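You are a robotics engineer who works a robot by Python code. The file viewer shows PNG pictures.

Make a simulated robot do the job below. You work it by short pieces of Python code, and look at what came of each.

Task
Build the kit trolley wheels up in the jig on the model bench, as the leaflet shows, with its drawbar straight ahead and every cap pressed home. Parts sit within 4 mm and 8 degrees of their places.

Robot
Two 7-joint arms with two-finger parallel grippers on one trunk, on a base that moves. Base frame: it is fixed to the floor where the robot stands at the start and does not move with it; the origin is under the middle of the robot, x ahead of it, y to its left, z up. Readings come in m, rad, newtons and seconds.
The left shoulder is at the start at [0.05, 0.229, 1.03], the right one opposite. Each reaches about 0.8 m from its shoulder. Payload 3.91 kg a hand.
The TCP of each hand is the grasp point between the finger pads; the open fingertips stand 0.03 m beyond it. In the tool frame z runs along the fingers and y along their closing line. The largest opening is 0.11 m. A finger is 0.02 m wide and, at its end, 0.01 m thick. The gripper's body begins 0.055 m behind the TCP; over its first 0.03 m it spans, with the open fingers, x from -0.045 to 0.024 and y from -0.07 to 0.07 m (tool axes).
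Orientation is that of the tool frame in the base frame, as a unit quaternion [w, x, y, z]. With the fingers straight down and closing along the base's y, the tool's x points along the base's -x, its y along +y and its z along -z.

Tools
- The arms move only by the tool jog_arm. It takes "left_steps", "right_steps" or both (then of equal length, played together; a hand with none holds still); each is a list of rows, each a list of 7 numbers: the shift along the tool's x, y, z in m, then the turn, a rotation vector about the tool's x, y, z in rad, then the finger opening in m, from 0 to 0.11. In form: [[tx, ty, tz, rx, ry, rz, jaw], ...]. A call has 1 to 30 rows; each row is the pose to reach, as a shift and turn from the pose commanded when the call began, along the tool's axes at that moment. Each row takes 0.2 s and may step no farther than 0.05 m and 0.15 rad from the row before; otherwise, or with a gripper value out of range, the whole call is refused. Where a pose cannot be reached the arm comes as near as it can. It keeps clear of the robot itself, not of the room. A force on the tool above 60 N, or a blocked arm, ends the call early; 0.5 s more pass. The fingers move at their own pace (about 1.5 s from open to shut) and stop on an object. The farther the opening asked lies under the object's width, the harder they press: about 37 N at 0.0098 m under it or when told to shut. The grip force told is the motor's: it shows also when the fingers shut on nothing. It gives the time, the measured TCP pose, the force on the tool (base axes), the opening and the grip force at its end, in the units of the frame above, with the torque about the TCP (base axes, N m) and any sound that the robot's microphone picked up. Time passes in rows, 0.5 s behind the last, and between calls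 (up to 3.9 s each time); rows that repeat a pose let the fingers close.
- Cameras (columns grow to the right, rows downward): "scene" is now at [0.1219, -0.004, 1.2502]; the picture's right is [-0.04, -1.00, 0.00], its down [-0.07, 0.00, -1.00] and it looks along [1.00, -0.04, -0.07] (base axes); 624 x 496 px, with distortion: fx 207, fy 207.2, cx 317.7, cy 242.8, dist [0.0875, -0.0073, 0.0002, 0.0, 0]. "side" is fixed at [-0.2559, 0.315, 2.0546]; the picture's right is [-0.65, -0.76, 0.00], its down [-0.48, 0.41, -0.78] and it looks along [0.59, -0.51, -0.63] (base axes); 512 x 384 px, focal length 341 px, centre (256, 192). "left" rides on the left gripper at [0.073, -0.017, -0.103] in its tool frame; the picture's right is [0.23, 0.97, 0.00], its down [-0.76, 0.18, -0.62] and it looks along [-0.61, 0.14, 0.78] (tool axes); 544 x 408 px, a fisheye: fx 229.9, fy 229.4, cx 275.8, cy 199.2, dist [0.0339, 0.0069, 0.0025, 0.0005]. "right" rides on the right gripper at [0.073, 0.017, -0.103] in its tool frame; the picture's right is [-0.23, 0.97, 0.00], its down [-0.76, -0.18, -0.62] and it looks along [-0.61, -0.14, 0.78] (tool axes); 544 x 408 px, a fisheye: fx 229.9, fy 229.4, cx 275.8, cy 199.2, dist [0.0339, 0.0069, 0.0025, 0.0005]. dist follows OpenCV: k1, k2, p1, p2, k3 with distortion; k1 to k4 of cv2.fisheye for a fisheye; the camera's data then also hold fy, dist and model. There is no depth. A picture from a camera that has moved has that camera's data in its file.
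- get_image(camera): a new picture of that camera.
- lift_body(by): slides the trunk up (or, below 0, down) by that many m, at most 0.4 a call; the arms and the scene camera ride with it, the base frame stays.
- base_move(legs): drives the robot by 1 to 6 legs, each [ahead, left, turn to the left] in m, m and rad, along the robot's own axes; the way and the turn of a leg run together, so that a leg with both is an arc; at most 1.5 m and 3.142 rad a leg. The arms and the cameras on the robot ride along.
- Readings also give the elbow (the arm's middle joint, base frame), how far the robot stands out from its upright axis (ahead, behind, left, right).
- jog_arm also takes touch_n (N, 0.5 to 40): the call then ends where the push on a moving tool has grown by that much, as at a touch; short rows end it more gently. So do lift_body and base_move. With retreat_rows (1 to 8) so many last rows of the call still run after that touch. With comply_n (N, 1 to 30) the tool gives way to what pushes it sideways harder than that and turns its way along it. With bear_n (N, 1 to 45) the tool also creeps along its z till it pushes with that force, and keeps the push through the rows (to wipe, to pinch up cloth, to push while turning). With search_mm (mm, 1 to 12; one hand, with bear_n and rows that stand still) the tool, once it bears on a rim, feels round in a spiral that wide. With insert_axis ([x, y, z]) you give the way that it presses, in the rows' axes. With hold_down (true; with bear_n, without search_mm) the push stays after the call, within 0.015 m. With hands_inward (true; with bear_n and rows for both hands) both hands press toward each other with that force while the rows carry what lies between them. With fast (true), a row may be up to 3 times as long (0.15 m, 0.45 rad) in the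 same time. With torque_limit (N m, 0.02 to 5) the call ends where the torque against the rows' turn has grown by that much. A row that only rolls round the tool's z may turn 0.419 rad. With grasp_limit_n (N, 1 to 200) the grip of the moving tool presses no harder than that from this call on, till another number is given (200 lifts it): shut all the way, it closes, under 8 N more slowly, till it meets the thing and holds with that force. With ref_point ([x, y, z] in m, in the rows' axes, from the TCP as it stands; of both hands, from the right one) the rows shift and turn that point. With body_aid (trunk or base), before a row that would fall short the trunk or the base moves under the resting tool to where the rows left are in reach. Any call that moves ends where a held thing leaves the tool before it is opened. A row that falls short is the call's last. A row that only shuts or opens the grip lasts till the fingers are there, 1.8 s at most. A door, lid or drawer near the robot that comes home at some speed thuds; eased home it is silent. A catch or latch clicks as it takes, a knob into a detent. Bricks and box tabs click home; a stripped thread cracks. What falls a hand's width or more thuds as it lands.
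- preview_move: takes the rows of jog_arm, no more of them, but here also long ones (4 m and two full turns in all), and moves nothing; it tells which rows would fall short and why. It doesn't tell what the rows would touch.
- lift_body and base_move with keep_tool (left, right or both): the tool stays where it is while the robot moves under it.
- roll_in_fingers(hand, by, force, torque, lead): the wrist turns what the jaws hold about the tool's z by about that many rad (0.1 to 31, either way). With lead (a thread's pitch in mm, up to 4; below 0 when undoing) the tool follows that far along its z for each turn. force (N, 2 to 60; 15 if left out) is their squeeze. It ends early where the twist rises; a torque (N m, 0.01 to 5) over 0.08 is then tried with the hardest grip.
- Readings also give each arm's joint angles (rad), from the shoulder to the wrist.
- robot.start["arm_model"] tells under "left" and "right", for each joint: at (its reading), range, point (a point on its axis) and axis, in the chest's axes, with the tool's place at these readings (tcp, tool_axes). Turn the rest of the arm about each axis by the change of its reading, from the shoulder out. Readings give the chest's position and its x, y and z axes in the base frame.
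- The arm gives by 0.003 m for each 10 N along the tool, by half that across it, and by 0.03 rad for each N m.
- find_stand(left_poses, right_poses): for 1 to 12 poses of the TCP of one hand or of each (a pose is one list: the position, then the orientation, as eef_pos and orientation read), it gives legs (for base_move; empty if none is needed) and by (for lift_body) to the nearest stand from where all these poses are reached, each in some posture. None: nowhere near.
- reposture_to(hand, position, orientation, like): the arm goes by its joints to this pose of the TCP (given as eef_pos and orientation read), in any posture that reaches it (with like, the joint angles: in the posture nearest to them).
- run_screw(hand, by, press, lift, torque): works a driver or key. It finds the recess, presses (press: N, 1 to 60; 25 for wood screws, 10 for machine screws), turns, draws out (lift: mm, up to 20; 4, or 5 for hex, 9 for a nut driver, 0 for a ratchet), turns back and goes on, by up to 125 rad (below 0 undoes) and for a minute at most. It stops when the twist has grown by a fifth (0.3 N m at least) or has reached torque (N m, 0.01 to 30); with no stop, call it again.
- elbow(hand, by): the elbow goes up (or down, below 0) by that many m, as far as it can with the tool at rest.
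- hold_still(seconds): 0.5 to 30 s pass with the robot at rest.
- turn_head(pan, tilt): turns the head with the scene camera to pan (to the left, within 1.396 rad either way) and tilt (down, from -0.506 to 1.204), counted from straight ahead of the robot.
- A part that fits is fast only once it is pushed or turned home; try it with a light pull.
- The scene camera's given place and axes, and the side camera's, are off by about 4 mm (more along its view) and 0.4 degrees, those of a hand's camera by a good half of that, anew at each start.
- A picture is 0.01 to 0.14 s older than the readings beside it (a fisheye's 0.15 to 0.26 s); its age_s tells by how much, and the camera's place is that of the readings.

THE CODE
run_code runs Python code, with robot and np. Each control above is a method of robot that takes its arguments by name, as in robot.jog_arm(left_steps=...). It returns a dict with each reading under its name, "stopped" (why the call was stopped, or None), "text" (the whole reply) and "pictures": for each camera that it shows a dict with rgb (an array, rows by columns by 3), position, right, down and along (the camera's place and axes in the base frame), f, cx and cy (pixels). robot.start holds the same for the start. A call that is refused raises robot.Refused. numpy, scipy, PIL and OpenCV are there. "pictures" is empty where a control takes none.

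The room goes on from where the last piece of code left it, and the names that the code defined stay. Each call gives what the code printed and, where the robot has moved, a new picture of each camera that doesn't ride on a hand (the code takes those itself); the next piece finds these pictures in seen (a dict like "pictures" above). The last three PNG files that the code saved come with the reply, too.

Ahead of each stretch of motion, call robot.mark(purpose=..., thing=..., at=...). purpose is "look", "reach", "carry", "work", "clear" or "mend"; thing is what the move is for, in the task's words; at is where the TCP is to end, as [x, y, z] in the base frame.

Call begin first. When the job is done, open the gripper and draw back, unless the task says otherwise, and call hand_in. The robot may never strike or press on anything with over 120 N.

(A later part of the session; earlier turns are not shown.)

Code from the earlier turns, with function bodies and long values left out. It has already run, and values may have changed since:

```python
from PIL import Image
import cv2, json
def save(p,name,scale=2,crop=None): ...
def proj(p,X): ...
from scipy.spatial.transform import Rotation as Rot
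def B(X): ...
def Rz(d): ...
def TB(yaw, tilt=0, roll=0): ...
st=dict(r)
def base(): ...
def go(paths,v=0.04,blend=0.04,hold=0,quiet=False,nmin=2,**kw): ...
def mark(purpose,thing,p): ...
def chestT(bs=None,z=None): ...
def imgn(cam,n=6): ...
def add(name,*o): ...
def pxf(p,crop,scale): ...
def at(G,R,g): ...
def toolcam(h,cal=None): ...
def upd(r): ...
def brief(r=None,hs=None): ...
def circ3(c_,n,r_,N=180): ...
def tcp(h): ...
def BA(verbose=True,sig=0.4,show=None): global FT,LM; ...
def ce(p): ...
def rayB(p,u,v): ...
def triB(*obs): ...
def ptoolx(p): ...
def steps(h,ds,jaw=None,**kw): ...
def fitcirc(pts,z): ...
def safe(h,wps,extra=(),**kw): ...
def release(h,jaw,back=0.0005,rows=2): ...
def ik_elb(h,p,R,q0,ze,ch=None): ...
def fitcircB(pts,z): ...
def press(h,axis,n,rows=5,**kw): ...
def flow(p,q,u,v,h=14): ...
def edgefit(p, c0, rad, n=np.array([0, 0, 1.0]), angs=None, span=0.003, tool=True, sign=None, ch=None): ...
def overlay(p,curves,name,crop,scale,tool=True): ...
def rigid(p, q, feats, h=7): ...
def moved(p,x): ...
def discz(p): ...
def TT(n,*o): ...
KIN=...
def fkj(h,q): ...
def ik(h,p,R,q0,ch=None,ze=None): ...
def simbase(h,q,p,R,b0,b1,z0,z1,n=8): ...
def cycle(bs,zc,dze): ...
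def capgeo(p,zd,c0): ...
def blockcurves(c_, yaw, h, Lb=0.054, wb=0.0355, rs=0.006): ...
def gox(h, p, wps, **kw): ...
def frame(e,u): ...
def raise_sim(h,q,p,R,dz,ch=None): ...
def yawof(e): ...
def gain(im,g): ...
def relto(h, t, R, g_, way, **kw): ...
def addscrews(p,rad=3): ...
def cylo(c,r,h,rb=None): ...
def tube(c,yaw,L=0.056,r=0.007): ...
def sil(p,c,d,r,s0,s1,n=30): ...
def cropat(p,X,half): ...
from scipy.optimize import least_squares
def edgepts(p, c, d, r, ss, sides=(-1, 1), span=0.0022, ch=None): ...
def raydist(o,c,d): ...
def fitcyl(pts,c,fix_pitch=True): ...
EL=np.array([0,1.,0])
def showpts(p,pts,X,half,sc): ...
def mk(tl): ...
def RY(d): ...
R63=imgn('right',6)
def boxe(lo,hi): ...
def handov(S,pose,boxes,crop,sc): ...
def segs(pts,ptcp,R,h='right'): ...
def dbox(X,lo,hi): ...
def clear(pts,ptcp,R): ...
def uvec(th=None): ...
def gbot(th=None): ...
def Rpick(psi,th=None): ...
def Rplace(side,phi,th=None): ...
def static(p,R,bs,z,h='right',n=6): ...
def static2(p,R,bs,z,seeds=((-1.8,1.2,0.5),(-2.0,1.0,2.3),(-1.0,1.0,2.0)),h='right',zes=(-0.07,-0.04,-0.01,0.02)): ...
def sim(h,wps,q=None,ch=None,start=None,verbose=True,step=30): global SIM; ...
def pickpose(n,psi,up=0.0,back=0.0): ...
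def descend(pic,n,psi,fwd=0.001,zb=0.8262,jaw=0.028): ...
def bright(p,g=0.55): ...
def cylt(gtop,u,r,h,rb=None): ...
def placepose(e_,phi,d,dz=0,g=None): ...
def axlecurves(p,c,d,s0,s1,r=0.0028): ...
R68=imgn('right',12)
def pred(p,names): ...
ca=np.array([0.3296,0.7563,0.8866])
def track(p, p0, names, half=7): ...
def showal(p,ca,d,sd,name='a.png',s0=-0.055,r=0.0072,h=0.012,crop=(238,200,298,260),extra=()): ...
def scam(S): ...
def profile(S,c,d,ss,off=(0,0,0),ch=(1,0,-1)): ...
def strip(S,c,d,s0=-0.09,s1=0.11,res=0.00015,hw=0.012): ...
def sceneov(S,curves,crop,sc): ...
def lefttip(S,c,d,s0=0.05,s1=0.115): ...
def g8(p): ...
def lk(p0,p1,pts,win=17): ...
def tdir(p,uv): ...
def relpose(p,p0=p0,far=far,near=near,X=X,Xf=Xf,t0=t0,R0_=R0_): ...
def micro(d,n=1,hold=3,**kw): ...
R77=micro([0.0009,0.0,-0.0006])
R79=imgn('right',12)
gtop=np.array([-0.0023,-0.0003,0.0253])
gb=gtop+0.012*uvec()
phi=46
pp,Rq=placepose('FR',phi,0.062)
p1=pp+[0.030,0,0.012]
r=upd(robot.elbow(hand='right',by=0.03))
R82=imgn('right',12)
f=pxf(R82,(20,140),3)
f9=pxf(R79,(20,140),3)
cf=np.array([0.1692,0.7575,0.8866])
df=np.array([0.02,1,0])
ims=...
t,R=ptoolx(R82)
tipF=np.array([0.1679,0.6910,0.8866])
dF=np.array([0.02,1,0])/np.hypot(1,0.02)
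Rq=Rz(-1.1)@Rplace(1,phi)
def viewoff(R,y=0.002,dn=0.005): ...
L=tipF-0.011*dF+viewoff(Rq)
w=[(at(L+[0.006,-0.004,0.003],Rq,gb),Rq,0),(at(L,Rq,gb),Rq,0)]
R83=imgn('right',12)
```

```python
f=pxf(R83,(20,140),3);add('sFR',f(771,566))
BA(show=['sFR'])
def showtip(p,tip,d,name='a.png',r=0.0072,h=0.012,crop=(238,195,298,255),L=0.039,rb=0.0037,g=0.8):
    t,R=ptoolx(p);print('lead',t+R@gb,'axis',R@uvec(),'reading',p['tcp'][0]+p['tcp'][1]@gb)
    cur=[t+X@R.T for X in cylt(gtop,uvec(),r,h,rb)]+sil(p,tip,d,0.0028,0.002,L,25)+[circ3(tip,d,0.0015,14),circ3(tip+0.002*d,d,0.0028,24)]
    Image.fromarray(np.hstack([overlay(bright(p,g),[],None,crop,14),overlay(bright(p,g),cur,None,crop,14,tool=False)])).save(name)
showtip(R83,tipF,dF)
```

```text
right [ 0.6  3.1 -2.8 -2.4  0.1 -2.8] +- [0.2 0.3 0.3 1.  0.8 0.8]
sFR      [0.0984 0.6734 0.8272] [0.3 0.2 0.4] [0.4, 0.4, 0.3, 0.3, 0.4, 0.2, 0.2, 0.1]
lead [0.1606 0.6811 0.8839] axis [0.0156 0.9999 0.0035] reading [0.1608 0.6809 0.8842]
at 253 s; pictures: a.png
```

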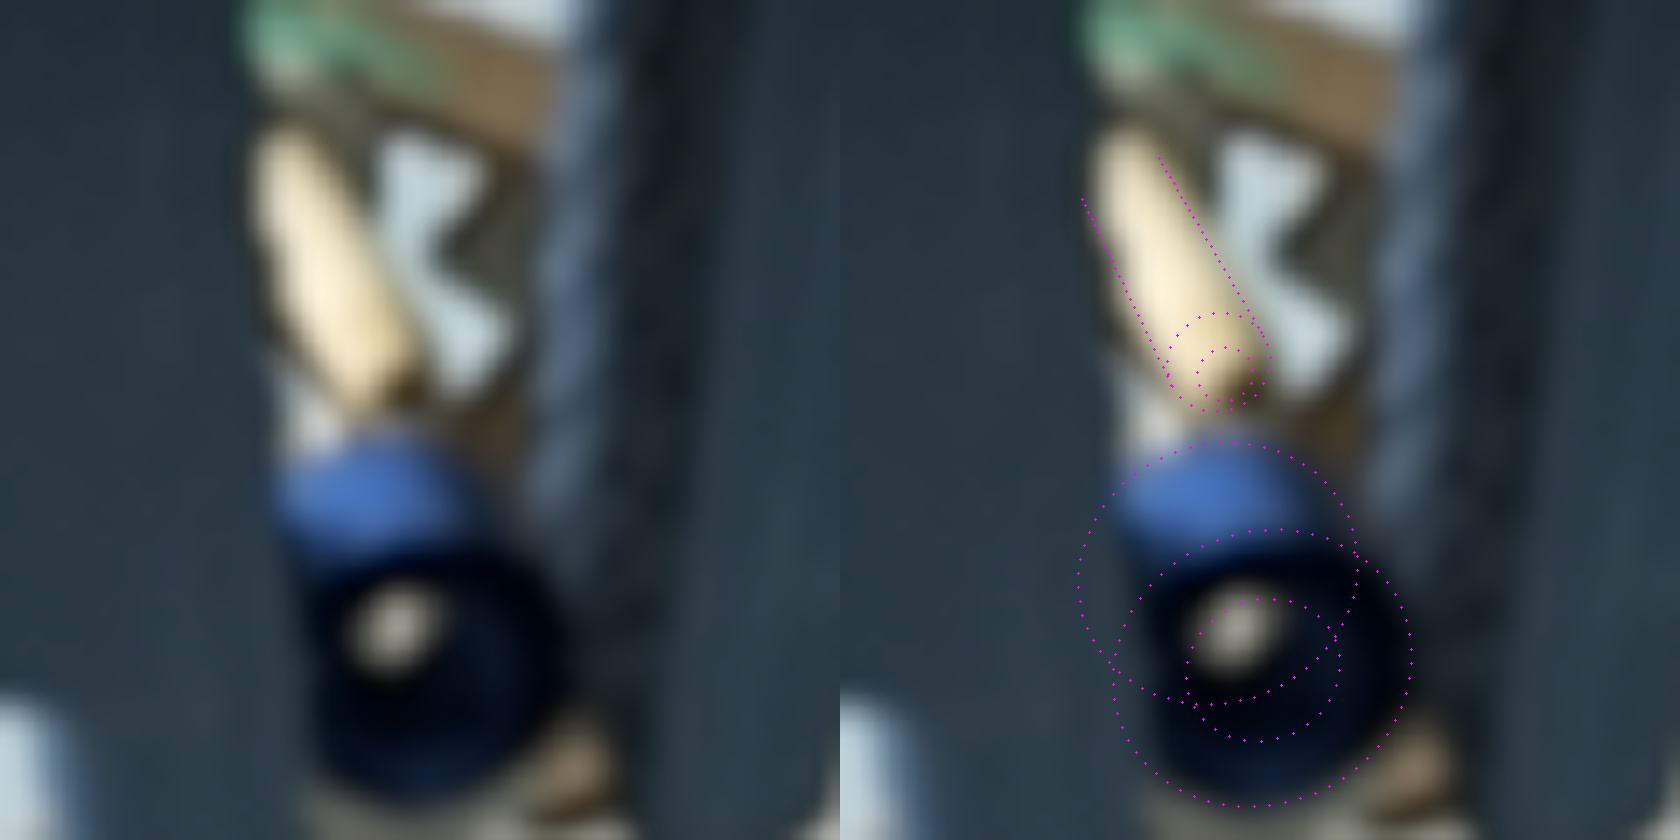

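```python
HANDM=np.zeros((408,544),np.uint8)
_f=pxf(None,(20,140),3);cv2.fillPoly(HANDM,[np.array([_f(*xy)[1:] for xy in((100,-500),(170,60),(280,240),(540,200),(640,410),(720,410),(860,380),(900,290),(960,150),(1220,100),(1300,-500))]).astype(np.int32)],1)
HANDM|=(np.hypot(*np.meshgrid(np.arange(544)-275.8,np.arange(408)-199.2))>245).astype(np.uint8)
def feats(p0,extra=()):
    # far features (beyond the bench) and near features (jig corners, plate)
    t0,R0=ptoolx(p0);P=cv2.goodFeaturesToTrack(g8(p0),250,0.01,5,mask=1-HANDM).reshape(-1,2);far=[];near=[];X=[]
    for u,v in P:
        o,d=rayB(p0,u,v);x=o+d*(0.827-o[2])/d[2] if d[2]<-0.02 else None
        if x is None or x[0]<-0.25 or x[1]>3.2: far.append((u,v))
        elif min(np.hypot(*(x-LM[n])[:2]) for n in('sFR','sFL','sBR','sBL'))<0.04 and not any(np.linalg.norm(np.cross(k-o,d))/np.linalg.norm(d)<0.012 for k in extra): near.append((u,v));X.append(x)
    tc=toolcam(p0['cam'])['position'];Xf=np.array([t0+R0@(tc+2.5*d) for d in tdir(p0,far)]) if far else np.zeros((0,3))
    return dict(p0=p0,far=far,near=near,X=np.array(X),Xf=Xf,t0=t0,R0=R0)
def lk2(p0,p1,pts,guess,win=19):
    if not len(pts): return np.zeros((0,2)),np.zeros(0,bool)
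    a=cv2.resize(g8(p0),None,fx=2,fy=2,interpolation=cv2.INTER_CUBIC);b_=cv2.resize(g8(p1),None,fx=2,fy=2,interpolation=cv2.INTER_CUBIC)
    P=(np.array(pts,np.float32)*2+0.5).reshape(-1,1,2);G=(np.array(guess,np.float32)*2+0.5).reshape(-1,1,2)
    Q,ok,er=cv2.calcOpticalFlowPyrLK(a,b_,P,G.copy(),winSize=(win,win),maxLevel=1,criteria=(3,50,0.001),flags=cv2.OPTFLOW_USE_INITIAL_FLOW)
    q=(Q.reshape(-1,2)-0.5)/2;ok=(ok.ravel()>0)&(np.linalg.norm(q-guess,axis=1)<4)&(er.ravel()<14)
    ok&=HANDM[np.clip(q[:,1].astype(int),0,407),np.clip(q[:,0].astype(int),0,543)]==0
    return q,ok
def relpose(p,F,cmd=None,g=None):
    p0,t0,R0=F['p0'],F['t0'],F['R0'];cam=toolcam(p0['cam']);g=gb if g is None else g
    d0=p['tcp'][0]-p0['tcp'][0];dp=d0 if cmd is None else (d0+np.array(cmd))/2
    qf,okf=lk2(p0,p,F['far'],proj(cam,(F['Xf']-t0-dp)@R0) if len(F['far']) else []);qn,okn=lk2(p0,p,F['near'],proj(cam,(F['X']-t0-dp)@R0))
    def res(x):
        R=R0@Rot.from_rotvec(x[3:]).as_matrix();t=t0+x[:3]
        return np.r_[(proj(cam,(F['Xf'][okf]-t)@R)-qf[okf]).ravel()*0.5 if okf.any() else [],(proj(cam,(F['X'][okn]-t)@R)-qn[okn]).ravel(),(x[:3]-dp)/0.0007*0.15,x[3:]/0.002*0.15]
    s=least_squares(res,np.r_[dp,0,0,0],loss='soft_l1',f_scale=0.15,x_scale=1e-3);x=s.x;R=R0@Rot.from_rotvec(x[3:]).as_matrix();L=t0+x[:3]+R@g
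    print(okf.sum(),okn.sum(),'lead',(L*1000).round(2),'moved',((L-t0-R0@g)*1000).round(2),'read',(d0*1000).round(1),'rot',(R0@x[3:]*1000).round(1),'med',np.median(np.abs(s.fun)).round(2));return L
F83=feats(R83);print(len(F83['far']),len(F83['near']))
cmd=np.array([0.0073,0.0075,0.0023])
steps('right',[cmd*[0.5,0.25,0.5],cmd*[1,0.6,1],cmd*[1,0.85,1]]+[cmd]*4)
R84=imgn('right',12);S84=imgn('scene',16);L=relpose(R84,F83,cmd)
overlay(bright(R84,0.8),[],'a.png',(238,195,298,255),14)
```

```text
48 10
t 254.6 
  right [0.1816 0.6593 0.9012] z [-0.579  0.584 -0.569] y [-0.696  0.009  0.718] w 0.0138 g 13.5 F [-0.5  0.8  0.4] elb [0.21 0.36 1.24]
44 8 lead [168.09 688.84 886.48] moved [7.47 7.77 2.56] read [7.6 7.  3.3] rot [ 0.3 -0.4 -0.4] med 0.1
at 255 s; pictures: scene, side, a.png
```

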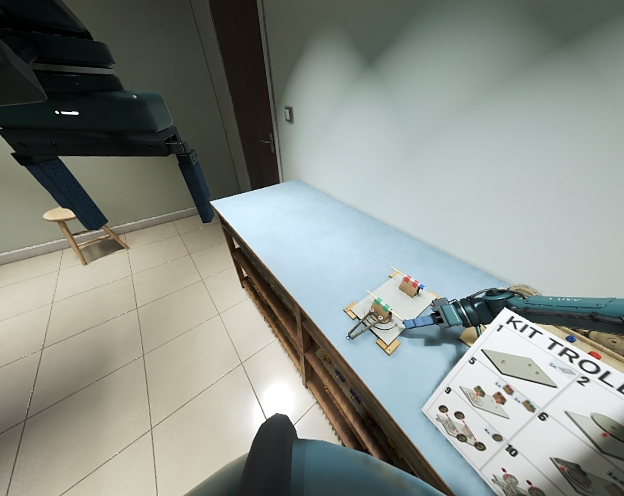

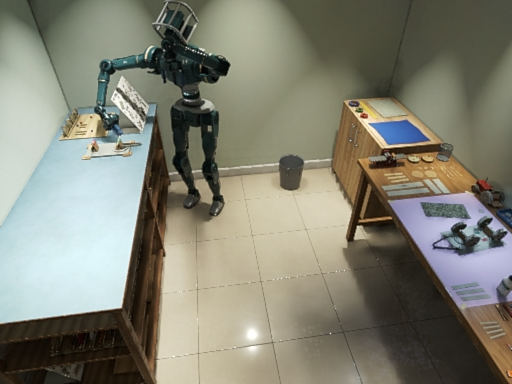

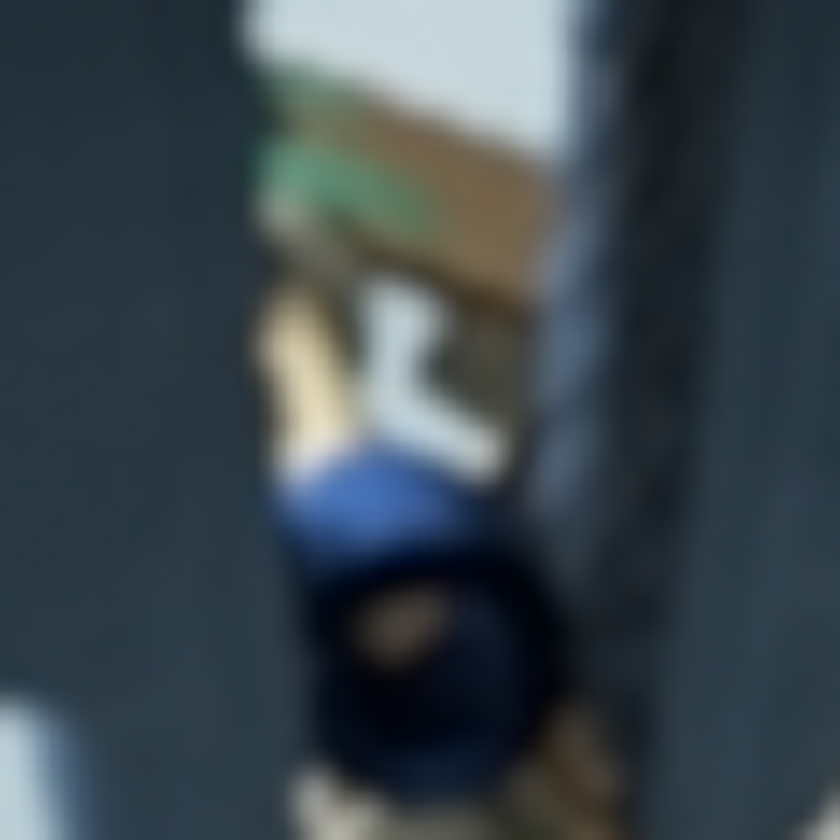

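```python
cf=tipF+0.0672*dF
ds=[np.array([-0.0001,0,-0.0001])+dF*s for s in (0.0015,0.003,0.004,0.005,0.006,0.007,0.008,0.0095,0.011,0.011)]
steps('right',ds,touch_n=3)
R85=imgn('right',12);S85=imgn('scene',16);L=relpose(R85,F83)
Image.fromarray(np.vstack([strip(S,cf,dF) for S in (S84,S85)])).save('b.png')
overlay(bright(R85,0.8),[],'a.png',(238,195,298,255),10)
```

```text
t 256.8 
  right [0.1813 0.6695 0.9014] z [-0.579  0.585 -0.569] y [-0.696  0.009  0.718] w 0.0138 g 13.5 F [-0.6  0.6  0.7] elb [0.21 0.37 1.23]
44 7 lead [168.51 698.5  886.81] moved [ 7.89 17.43  2.88] read [ 7.3 17.3  3.5] rot [ 0.2 -0.5 -0.2] med 0.09
at 257 s; pictures: scene, side, b.png, a.png
```

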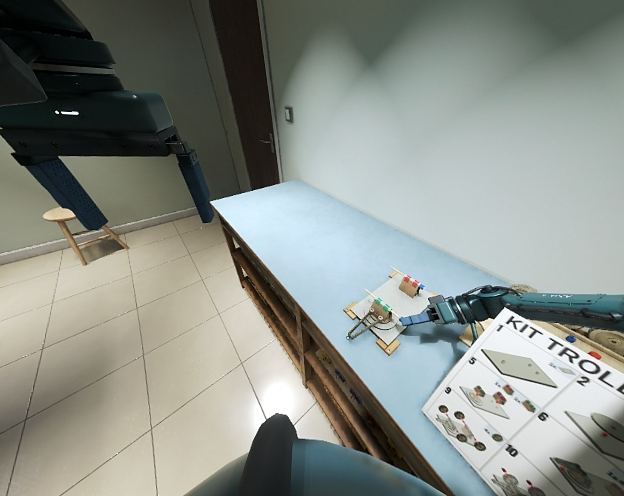

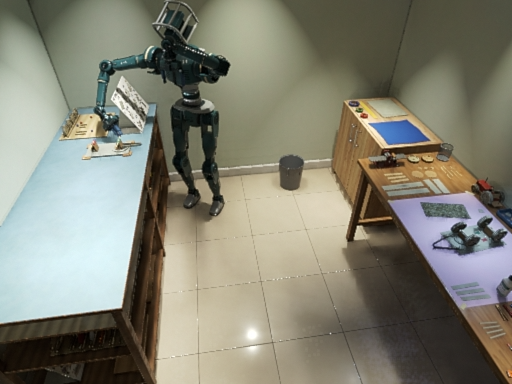

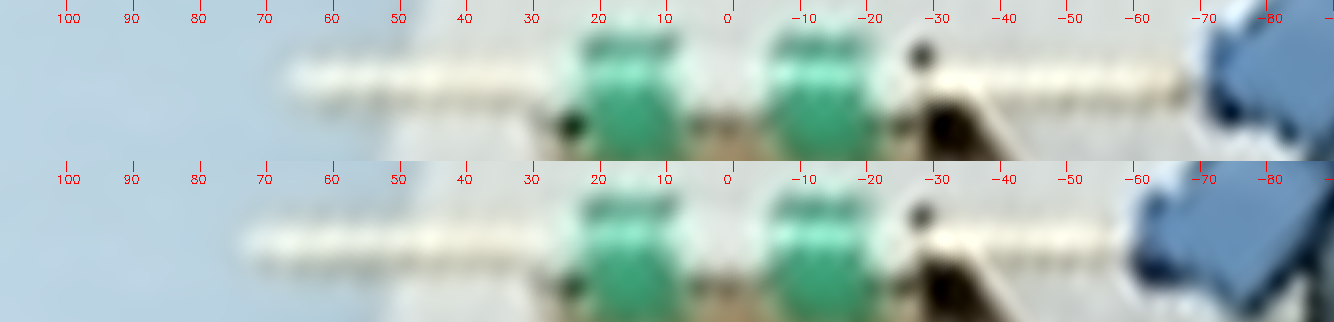

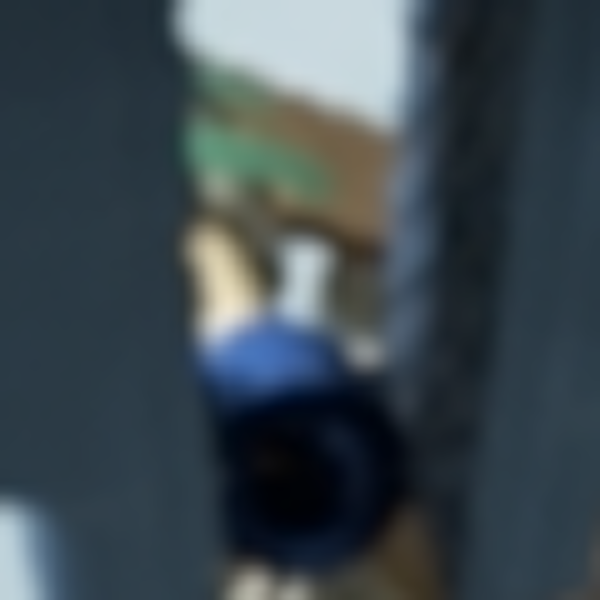

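```python
R86=micro([-0.0007,-0.0002,-0.0007]);L=relpose(R86,F83);S86=imgn('scene',16)
Image.fromarray(np.hstack([overlay(bright(p,0.55),[],None,(250,210,286,256),14) for p in (R84,R85,R86)])).save('a.png')
print([round(lefttip(S,cf,dF,0.055,0.1),4) for S in (S84,S85,S86)])
```

```text
t 257.7 
  right [0.1819 0.6696 0.9009] z [-0.578  0.584 -0.569] y [-0.697  0.009  0.717] w 0.0138 g 13.6 F [-0.4 -0.4  0.8] elb [0.21 0.37 1.23]
43 7 lead [168.66 698.79 886.32] moved [ 8.04 17.72  2.39] read [ 7.9 17.4  3. ] rot [ 0.4 -0.8 -0.6] med 0.11
[np.float64(0.0672), np.float64(0.0728), np.float64(0.0732)]
at 258 s; pictures: scene, side, a.png
```

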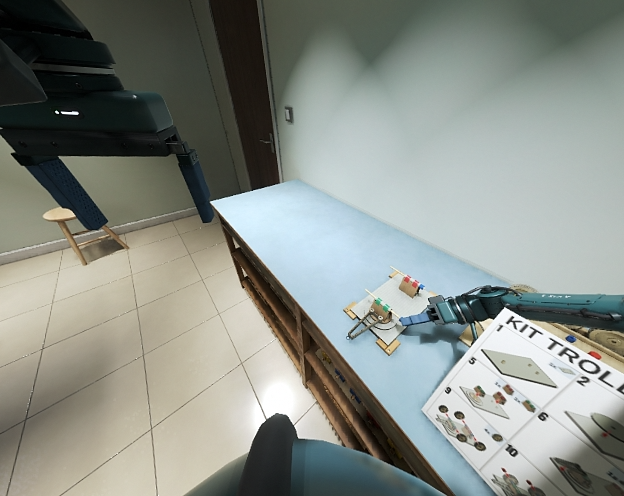

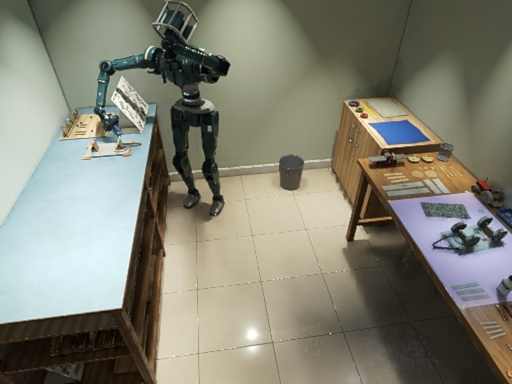

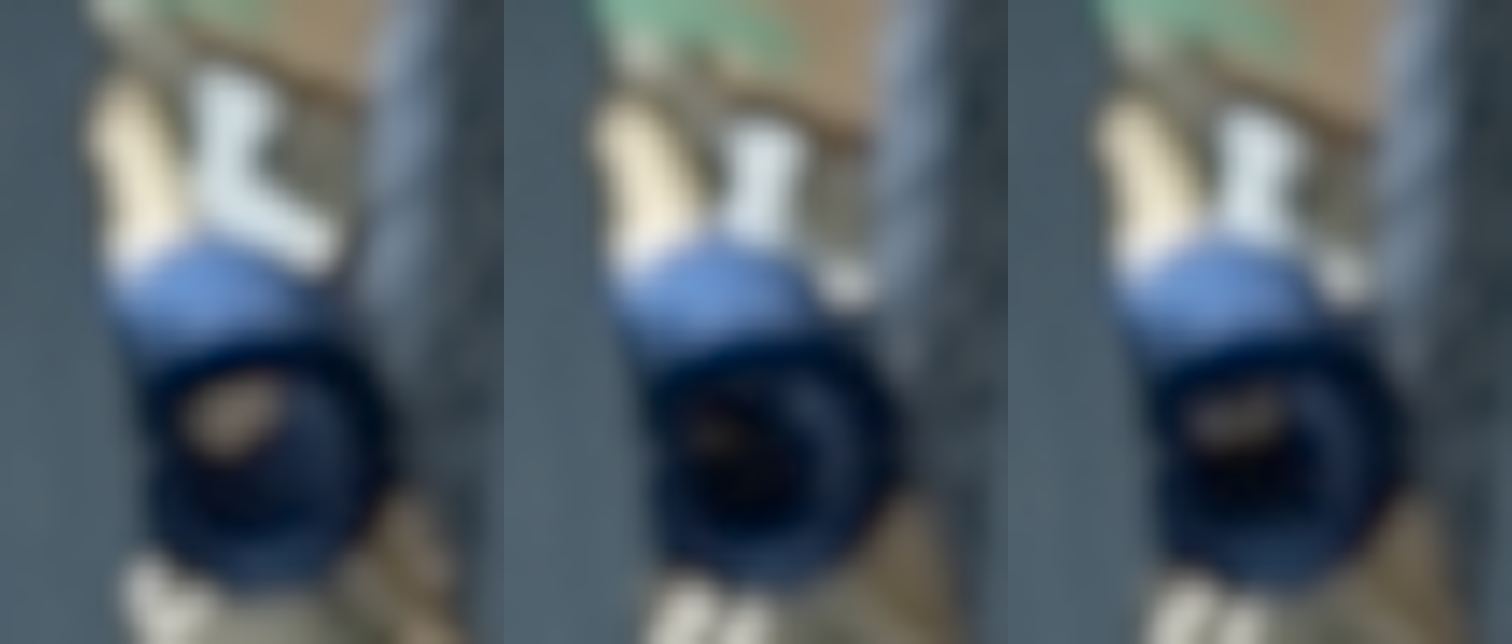

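```python
R87=micro(dF*0.003,n=4,hold=2);L=relpose(R87,F83);S87=imgn('scene',16)
Image.fromarray(np.hstack([overlay(bright(p,0.55),[],None,(250,210,286,256),14) for p in (R85,R86,R87)])).save('a.png')
print([round(lefttip(S,cf,dF,0.055,0.1),4) for S in (S85,S86,S87)])
Image.fromarray(np.vstack([strip(S,cf,dF) for S in (S86,S87)])).save('b.png')
```

```text
t 259.0 
  right [0.1809 0.6734 0.9001] z [-0.578  0.585 -0.569] y [-0.696  0.01   0.718] w 0.0138 g 13.4 F [0.3 0.1 0. ] elb [0.21 0.37 1.23]
43 7 lead [167.85 702.35 885.96] moved [ 7.22 21.28  2.03] read [ 6.9 21.2  2.2] rot [ 1.3 -0.9 -0.5] med 0.1
[np.float64(0.0728), np.float64(0.0732), np.float64(0.0732)]
at 259 s; pictures: scene, side, a.png, b.png
```

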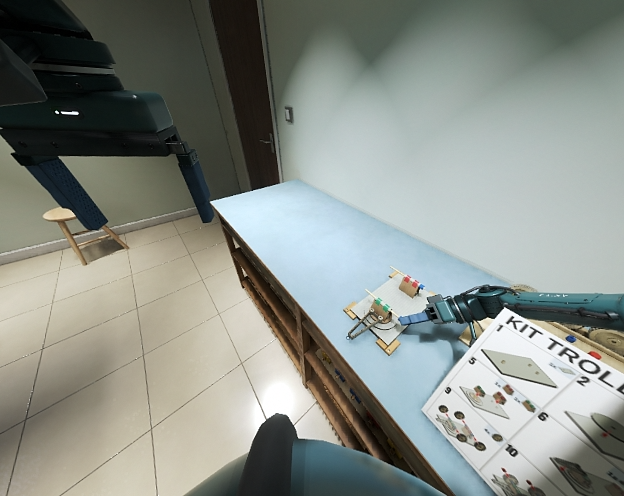

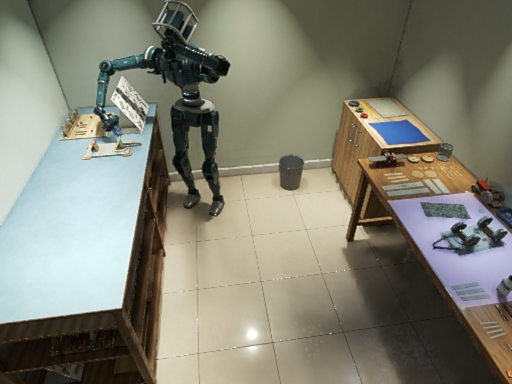

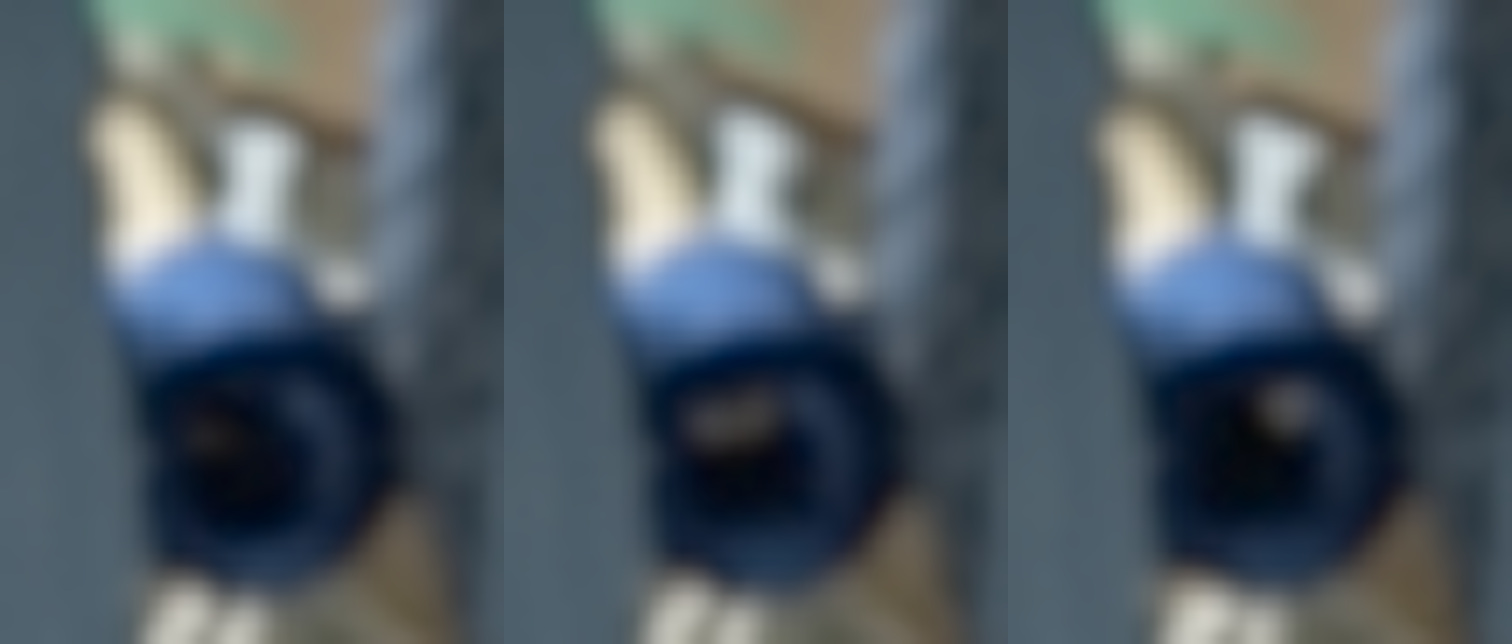

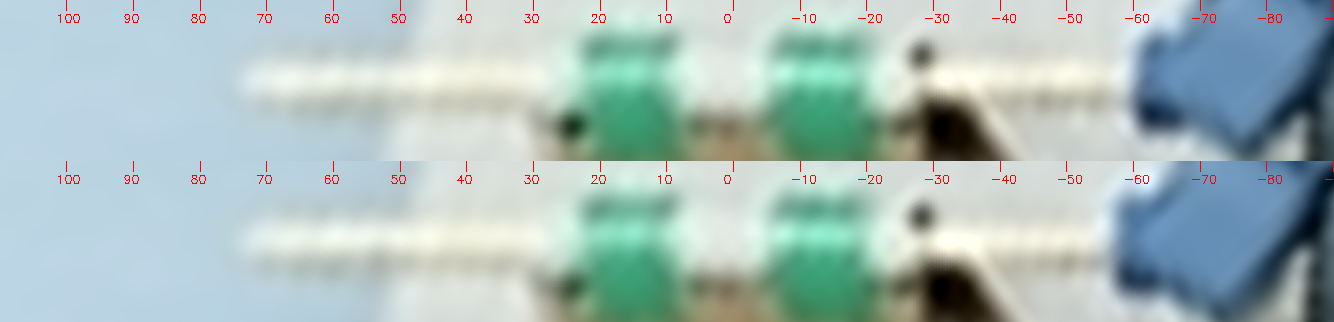

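```python
ds=[dF*s for s in (0.002,0.005,0.009,0.013,0.017,0.021,0.024,0.026,0.0275,0.0285,0.029)]
steps('right',ds,touch_n=2)
R88=imgn('right',12);S88=imgn('scene',16);t,R=tcp('right');print(t+R@gb)
print([round(lefttip(S,cf,dF,0.055,0.1),4) for S in (S87,S88)])
Image.fromarray(np.vstack([strip(S,cf,dF) for S in (S87,S88)])).save('b.png')
save(R88['sh'][::-1,::-1],'a.png',3,(20,140,524,408))
```

```text
t 261.6 
  right [0.1819 0.7034 0.901 ] z [-0.578  0.585 -0.568] y [-0.696  0.009  0.718] w 0.0138 g 13.9 F [ 0.6 -0.4  0.8] elb [0.21 0.4  1.23]
[0.1686 0.7321 0.8874]
[np.float64(0.0732), np.float64(0.075)]
at 262 s; pictures: scene, side, b.png, a.png
```

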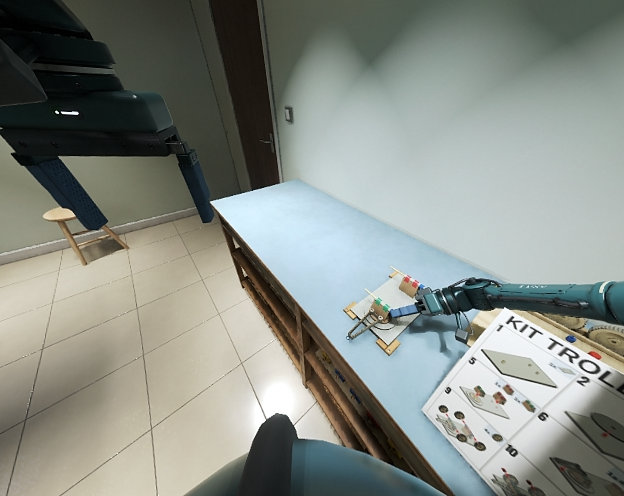

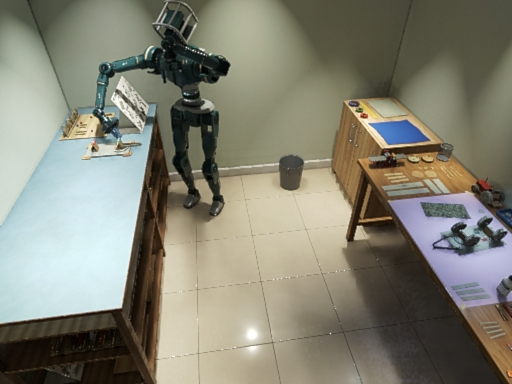

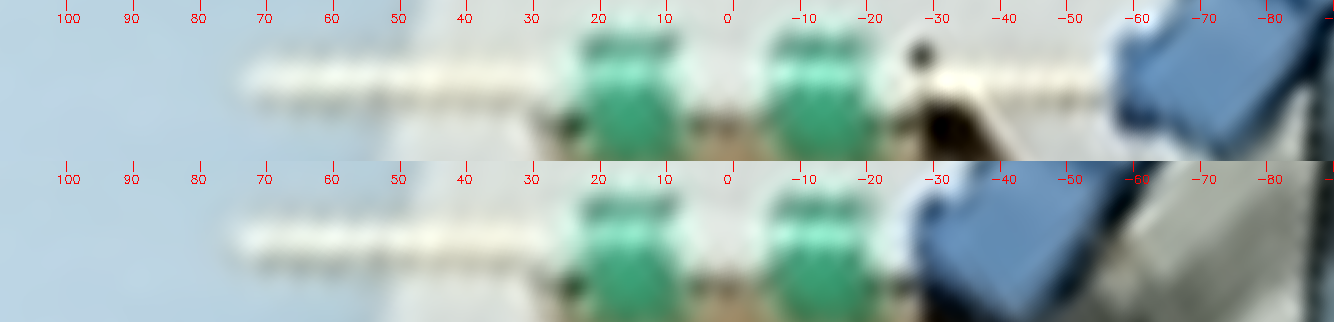

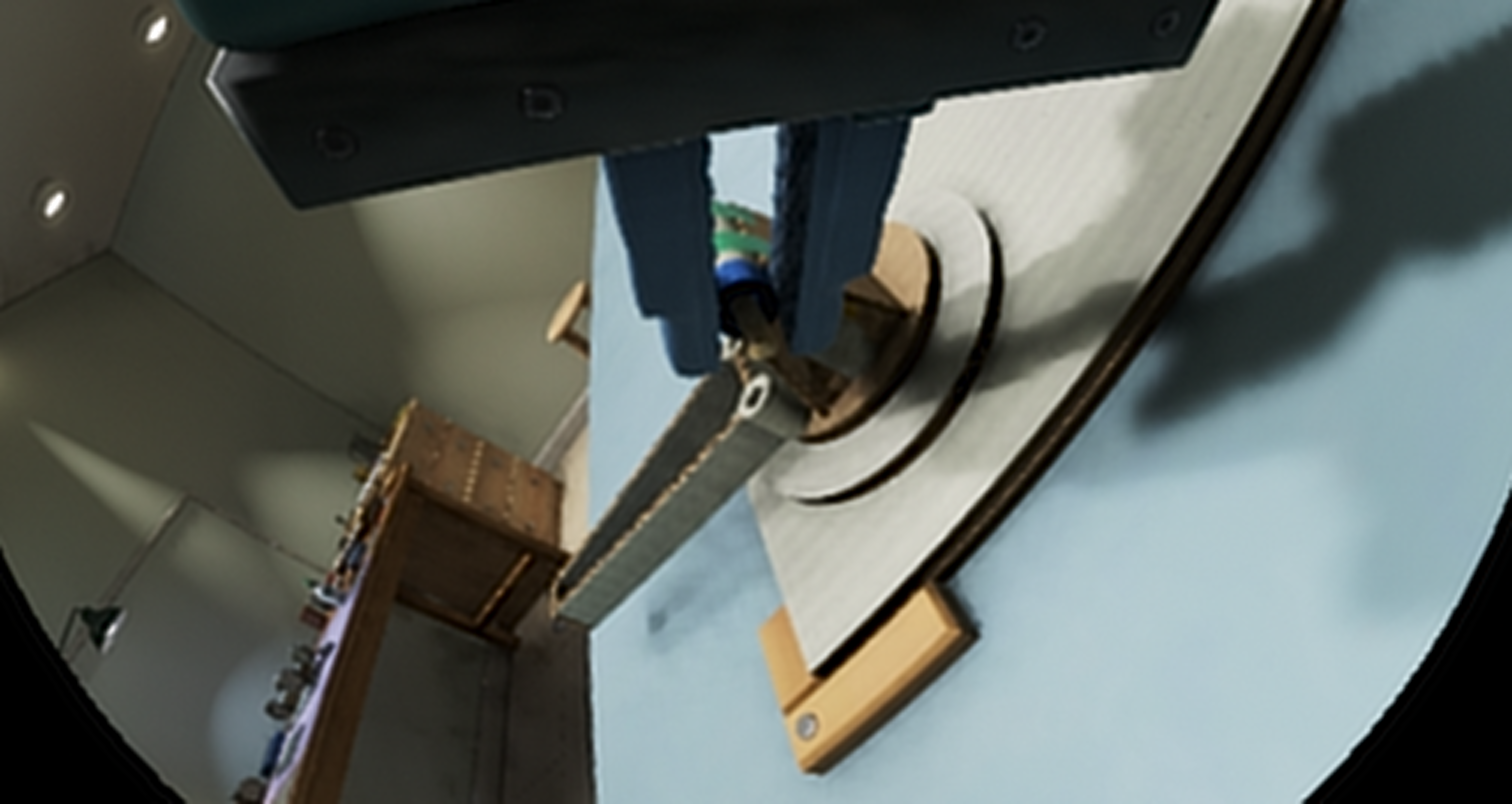

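```python
mark('clear','blue spacer',tcp('right')[0]+[0.03,-0.03,0.03])
steps('right',[[0,-0.0005,0]],jaw=0.026)
t,R=tcp('right')
def ride(p,R,b0,b1,dz=0):
    Rr=Rz(b1[2]-b0[2]);return Rr@(p-[b0[0],b0[1],0])+[b1[0],b1[1],dz],Rr@R
def simride(q,p,R,b0,b1,z0,z1=None,h='right'):
    z1=z0 if z1 is None else z1;mn={}
    for k in np.linspace(0,1,9):
        bs=np.array(b0)+k*(np.array(b1)-b0);z=z0+k*(z1-z0);pk,Rk=ride(p,R,b0,bs,z-z0);c,Rc=chestT(bs,z);pts=fkj(h,q)[2]@Rc.T+c
        for n,v in clear(pts,pk,Rk).items(): mn[n]=min(mn.get(n,9),float(v))
    print('ride',mn,'->',pk.round(3));return pk,Rk
b0=base();z0=B(st['chest position'])[2];print(b0,z0)
for psi in (-36,-44):
    ph,Rp=pickpose('b2',psi,0.022,0.012)
    w=[(t+[0.014,-0.016,0.014],R,0.028),(np.array([0.28,0.62,0.95]),Rplace(1,28,65),0.028),(np.array([0.40,0.52,0.96]),TB(-245,-12),0.028),(ph+[-0.025,0.03,0.04],Rpick(psi,45),0.028),(ph,Rp,0.028),(*pickpose('b2',psi),0.028)]
    q=sim('right',w)
    w2=[(w[-1][0]+[-0.008,0.006,0.04],Rp,0),(np.array([0.42,0.50,0.99]),TB(-190,-25),0)]
    q=sim('right',w2,q=q,start=w[-1][:2])
    for b1 in ((-0.308,0.62,70),(-0.308,0.65,66)):
        pk,Rk=simride(q,*w2[-1][:2],b0,b1,z0)
        for phi in (-25,-38):
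            pp,Rq=placepose('RL',phi,0.063+0.012)
            w3=[(np.array([0.31,0.83,0.97]),RY(phi/2)@TB(-115,8),0),(pp+[0,0.012,0.03],Rplace(-1,phi,62),0),(pp,Rq,0),(*placepose('RL',phi,0),0)]
            sim('right',w3,q=q,start=(pk,Rk),ch=chestT(b1,z0))
```

```text
t 262.2 
  right [0.1809 0.702  0.9007] z [-0.578  0.585 -0.569] y [-0.697  0.009  0.717] w 0.0257 g 0.1 F [-0.4 -0.1 -1. ] elb [0.21 0.4  1.23]
(np.float64(-0.3152204810610201), np.float64(0.47093241374921185), np.float64(59.813643781331855)) 1.2751
right err 0.0000 {'leaf': 0.024, 'wall': 0.231, 'back': 0.176, 'bench': 0.028, 'obj': 0.012} margin 0.00 dq 0.14 q4 0.75 q6 0.79 q [ 1.2   0.93 -2.53  0.75 -2.04  0.79  2.3 ] elb [0.2  0.43 1.19]
right err 0.0000 {'leaf': 0.03, 'wall': 0.165, 'back': 0.177, 'bench': 0.034, 'obj': 0.018} margin 0.00 dq 0.13 q4 0.80 q6 0.81 q [ 2.07  1.48 -2.47  1.55 -1.99  1.07  1.47] elb [0.19 0.28 1.28]
ride {'leaf': 0.107, 'wall': 0.165, 'back': 0.228, 'bench': 0.202, 'obj': 0.133} -> [0.41  0.779 0.99 ]
right err 0.0000 {'leaf': 0.128, 'wall': 0.407, 'back': 0.236, 'bench': 0.094, 'obj': 0.049} margin 0.00 dq 0.15 q4 0.91 q6 1.08 q [ 1.61  0.8  -2.57  1.21 -1.54  1.33  0.22] elb [0.2  0.73 1.27]
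right err 0.0000 {'leaf': 0.128, 'wall': 0.407, 'back': 0.236, 'bench': 0.078, 'obj': 0.047} margin 0.00 dq 0.14 q4 1.00 q6 1.08 q [ 1.58  0.76 -2.57  1.28 -1.72  1.38  0.5 ] elb [0.2  0.74 1.26]
ride {'leaf': 0.107, 'wall': 0.165, 'back': 0.227, 'bench': 0.202, 'obj': 0.133} -> [0.42  0.758 0.99 ]
right err 0.0000 {'leaf': 0.125, 'wall': 0.4, 'back': 0.228, 'bench': 0.094, 'obj': 0.049} margin 0.00 dq 0.14 q4 0.99 q6 1.08 q [ 1.62  0.77 -2.57  1.26 -1.58  1.32  0.24] elb [0.21 0.73 1.27]
right err 0.0000 {'leaf': 0.125, 'wall': 0.4, 'back': 0.228, 'bench': 0.078, 'obj': 0.047} margin 0.00 dq 0.13 q4 1.06 q6 1.08 q [ 1.58  0.73 -2.57  1.32 -1.75  1.38  0.52] elb [0.2  0.74 1.26]
right err 0.0000 {'leaf': 0.007, 'wall': 0.231, 'back': 0.165, 'bench': 0.028, 'obj': 0.012} margin 0.00 dq 0.17 q4 0.54 q6 0.83 q [ 1.12  0.84 -2.5   0.54 -1.78  0.86  2.16] elb [0.19 0.45 1.17]
right err 0.0000 {'leaf': 0.018, 'wall': 0.165, 'back': 0.166, 'bench': 0.035, 'obj': 0.019} margin 0.00 dq 0.16 q4 0.60 q6 0.87 q [ 2.08  1.48 -2.49  1.55 -1.99  1.07  1.47] elb [0.19 0.28 1.28]
ride {'leaf': 0.107, 'wall': 0.166, 'back': 0.228, 'bench': 0.202, 'obj': 0.133} -> [0.41  0.779 0.99 ]
right err 0.0000 {'leaf': 0.128, 'wall': 0.407, 'back': 0.236, 'bench': 0.094, 'obj': 0.049} margin 0.00 dq 0.15 q4 0.91 q6 1.07 q [ 1.61  0.8  -2.57  1.21 -1.54  1.33  0.22] elb [0.2  0.73 1.27]
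right err 0.0000 {'leaf': 0.128, 'wall': 0.407, 'back': 0.236, 'bench': 0.078, 'obj': 0.047} margin 0.00 dq 0.14 q4 1.00 q6 1.08 q [ 1.58  0.76 -2.57  1.28 -1.72  1.38  0.5 ] elb [0.2  0.74 1.26]
ride {'leaf': 0.107, 'wall': 0.166, 'back': 0.227, 'bench': 0.202, 'obj': 0.133} -> [0.42  0.758 0.99 ]
right err 0.0000 {'leaf': 0.125, 'wall': 0.4, 'back': 0.228, 'bench': 0.094, 'obj': 0.049} margin 0.00 dq 0.14 q4 0.99 q6 1.07 q [ 1.62  0.77 -2.57  1.26 -1.58  1.32  0.24] elb [0.21 0.73 1.27]
right err 0.0000 {'leaf': 0.125, 'wall': 0.4, 'back': 0.228, 'bench': 0.078, 'obj': 0.047} margin 0.00 dq 0.13 q4 1.06 q6 1.08 q [ 1.58  0.73 -2.57  1.32 -1.75  1.38  0.52] elb [0.2  0.74 1.26]
at 262 s; pictures: scene, side
```

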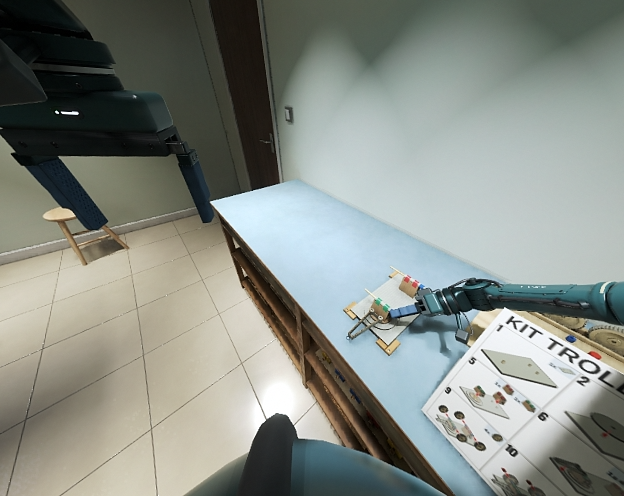

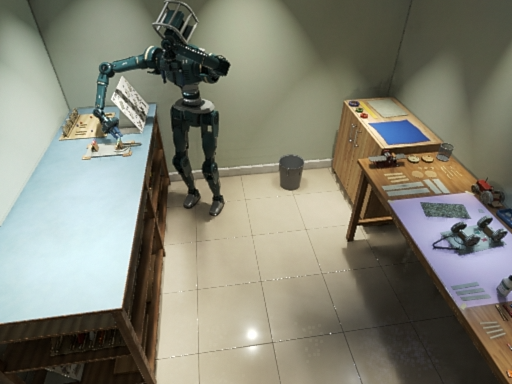

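```python
KIN['right'][5][2]=-2.2
for psi in (-25,-31):
    ph,Rp=pickpose('b2',psi,0.022,0.012)
    w=[(t+[0.014,-0.016,0.014],R,0.028),(np.array([0.28,0.62,0.95]),Rplace(1,28,65),0.028),(np.array([0.40,0.52,0.96]),TB(-245,-12),0.028),(ph+[-0.025,0.03,0.04],Rpick(psi,45),0.028),(ph,Rp,0.028),(*pickpose('b2',psi),0.028)]
    q=sim('right',w);print([c['leaf'] for p_,q_,c,e in SIM['tr']][-6:])
    w2=[(w[-1][0]+[-0.008,0.006,0.04],Rp,0),(np.array([0.42,0.52,0.98]),TB(-170,-20),0)]
    q=sim('right',w2,q=q,start=w[-1][:2])
    b1=(-0.308,0.63,68)
    pk,Rk=simride(q,*w2[-1][:2],b0,b1,z0);phi=-25
    pp,Rq=placepose('RL',phi,0.063+0.012)
    w3=[(np.array([0.32,0.86,0.96]),RY(phi/2)@TB(-115,12),0),(pp+[0,0.012,0.02],Rplace(-1,phi,60),0),(pp,Rq,0),(*placepose('RL',phi,0),0)]
    sim('right',w3,q=q,start=(pk,Rk),ch=chestT(b1,z0))
```

```text
right err 0.0000 {'leaf': 0.025, 'wall': 0.213, 'back': 0.189, 'bench': 0.028, 'obj': 0.012} margin 0.34 dq 0.14 q4 0.93 q6 0.79 q [ 1.11  1.11 -2.2   0.93 -2.49  0.79  2.32] elb [0.21 0.38 1.2 ]
[np.float64(0.07), np.float64(0.063), np.float64(0.055), np.float64(0.041), np.float64(0.03), np.float64(0.025)]
right err 0.0000 {'leaf': 0.03, 'wall': 0.165, 'back': 0.191, 'bench': 0.035, 'obj': 0.019} margin 0.33 dq 0.14 q4 0.97 q6 0.81 q [ 1.65  1.49 -2.04  1.48 -1.84  0.98  1.  ] elb [0.19 0.28 1.27]
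ride {'leaf': 0.107, 'wall': 0.167, 'back': 0.212, 'bench': 0.197, 'obj': 0.129} -> [0.413 0.783 0.98 ]
right err 0.0000 {'leaf': 0.12, 'wall': 0.401, 'back': 0.22, 'bench': 0.094, 'obj': 0.049} margin 0.37 dq 0.15 q4 0.90 q6 0.99 q [ 1.44  0.89 -2.2   1.22 -1.78  1.49  0.21] elb [0.21 0.7  1.24]
right err 0.0000 {'leaf': 0.022, 'wall': 0.223, 'back': 0.182, 'bench': 0.028, 'obj': 0.012} margin 0.37 dq 0.14 q4 0.84 q6 0.83 q [ 1.1   1.05 -2.2   0.84 -2.35  0.84  2.27] elb [0.2  0.39 1.19]
[np.float64(0.074), np.float64(0.067), np.float64(0.057), np.float64(0.042), np.float64(0.027), np.float64(0.022)]
right err 0.0000 {'leaf': 0.027, 'wall': 0.166, 'back': 0.184, 'bench': 0.035, 'obj': 0.019} margin 0.37 dq 0.13 q4 0.89 q6 0.86 q [ 1.66  1.49 -2.05  1.48 -1.84  0.98  1.  ] elb [0.19 0.28 1.27]
ride {'leaf': 0.107, 'wall': 0.167, 'back': 0.212, 'bench': 0.197, 'obj': 0.129} -> [0.413 0.783 0.98 ]
right err 0.0000 {'leaf': 0.12, 'wall': 0.401, 'back': 0.22, 'bench': 0.094, 'obj': 0.049} margin 0.37 dq 0.15 q4 0.90 q6 0.98 q [ 1.44  0.89 -2.2   1.22 -1.78  1.49  0.21] elb [0.21 0.7  1.24]
at 262 s; pictures: none, as the robot has not moved
```

```python
psi=-27
ph,Rp=pickpose('b2',psi,0.022,0.012)
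w=[(t+[0.014,-0.016,0.014],R,0.028),(np.array([0.28,0.62,0.95]),Rplace(1,28,65),0.028),(np.array([0.40,0.52,0.96]),TB(-245,-12),0.028),(ph+[-0.025,0.03,0.04],Rpick(psi,45),0.028),(ph,Rp,0.028)]
mark('reach','blue spacer',pickpose('b2',psi)[0])
safe('right',w,v=0.04,blend=0.03,hold=2)
print(st['right_joint angles'],B(st['chest position']))
R89=imgn('right',8);S89=imgn('scene',12)
save(R89['sh'][::-1,::-1],'a.png',3,(20,140,524,408))
Image.fromarray(np.vstack([strip(S89,cf,dF),strip(S89,ca,EL)])).save('b.png')
pred(R89,['b2','red3','w4','w3','w2','w1','red2'])
sim('right',[(*pickpose('b2',psi),0.028)])
```

```text
right err 0.0000 {'leaf': 0.025, 'wall': 0.219, 'back': 0.198, 'bench': 0.05, 'obj': 0.034} margin 0.36 dq 0.14 q4 1.06 q6 0.83 q [ 1.2   1.17 -2.2   1.06 -2.5   0.9   2.3 ] elb [0.21 0.36 1.22]
t 267.3 
  right [0.5007 0.4102 0.8741] z [ 0.727 -0.372 -0.577] y [-0.454 -0.891  0.002] w 0.028 g 0.1 F [ 0.1 -0.2 -0.2] elb [0.21 0.36 1.21]
[1.161, 1.171, -2.157, 1.044, -2.505, 0.895, 2.288] [-0.3176  0.4694  1.2775]
b2 741 319
red3 227 388
w4 433 696
w3 665 571
w2 959 374
w1 1208 163
red2 571 373
right err 0.0000 {'leaf': 0.022, 'wall': 0.251, 'back': 0.187, 'bench': 0.028, 'obj': 0.012} margin 0.37 dq 0.09 q4 0.89 q6 0.81 q [ 1.08  1.09 -2.16  0.89 -2.45  0.81  2.29] elb [0.2  0.38 1.19]
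at 267 s; pictures: scene, side, a.png, b.png
```

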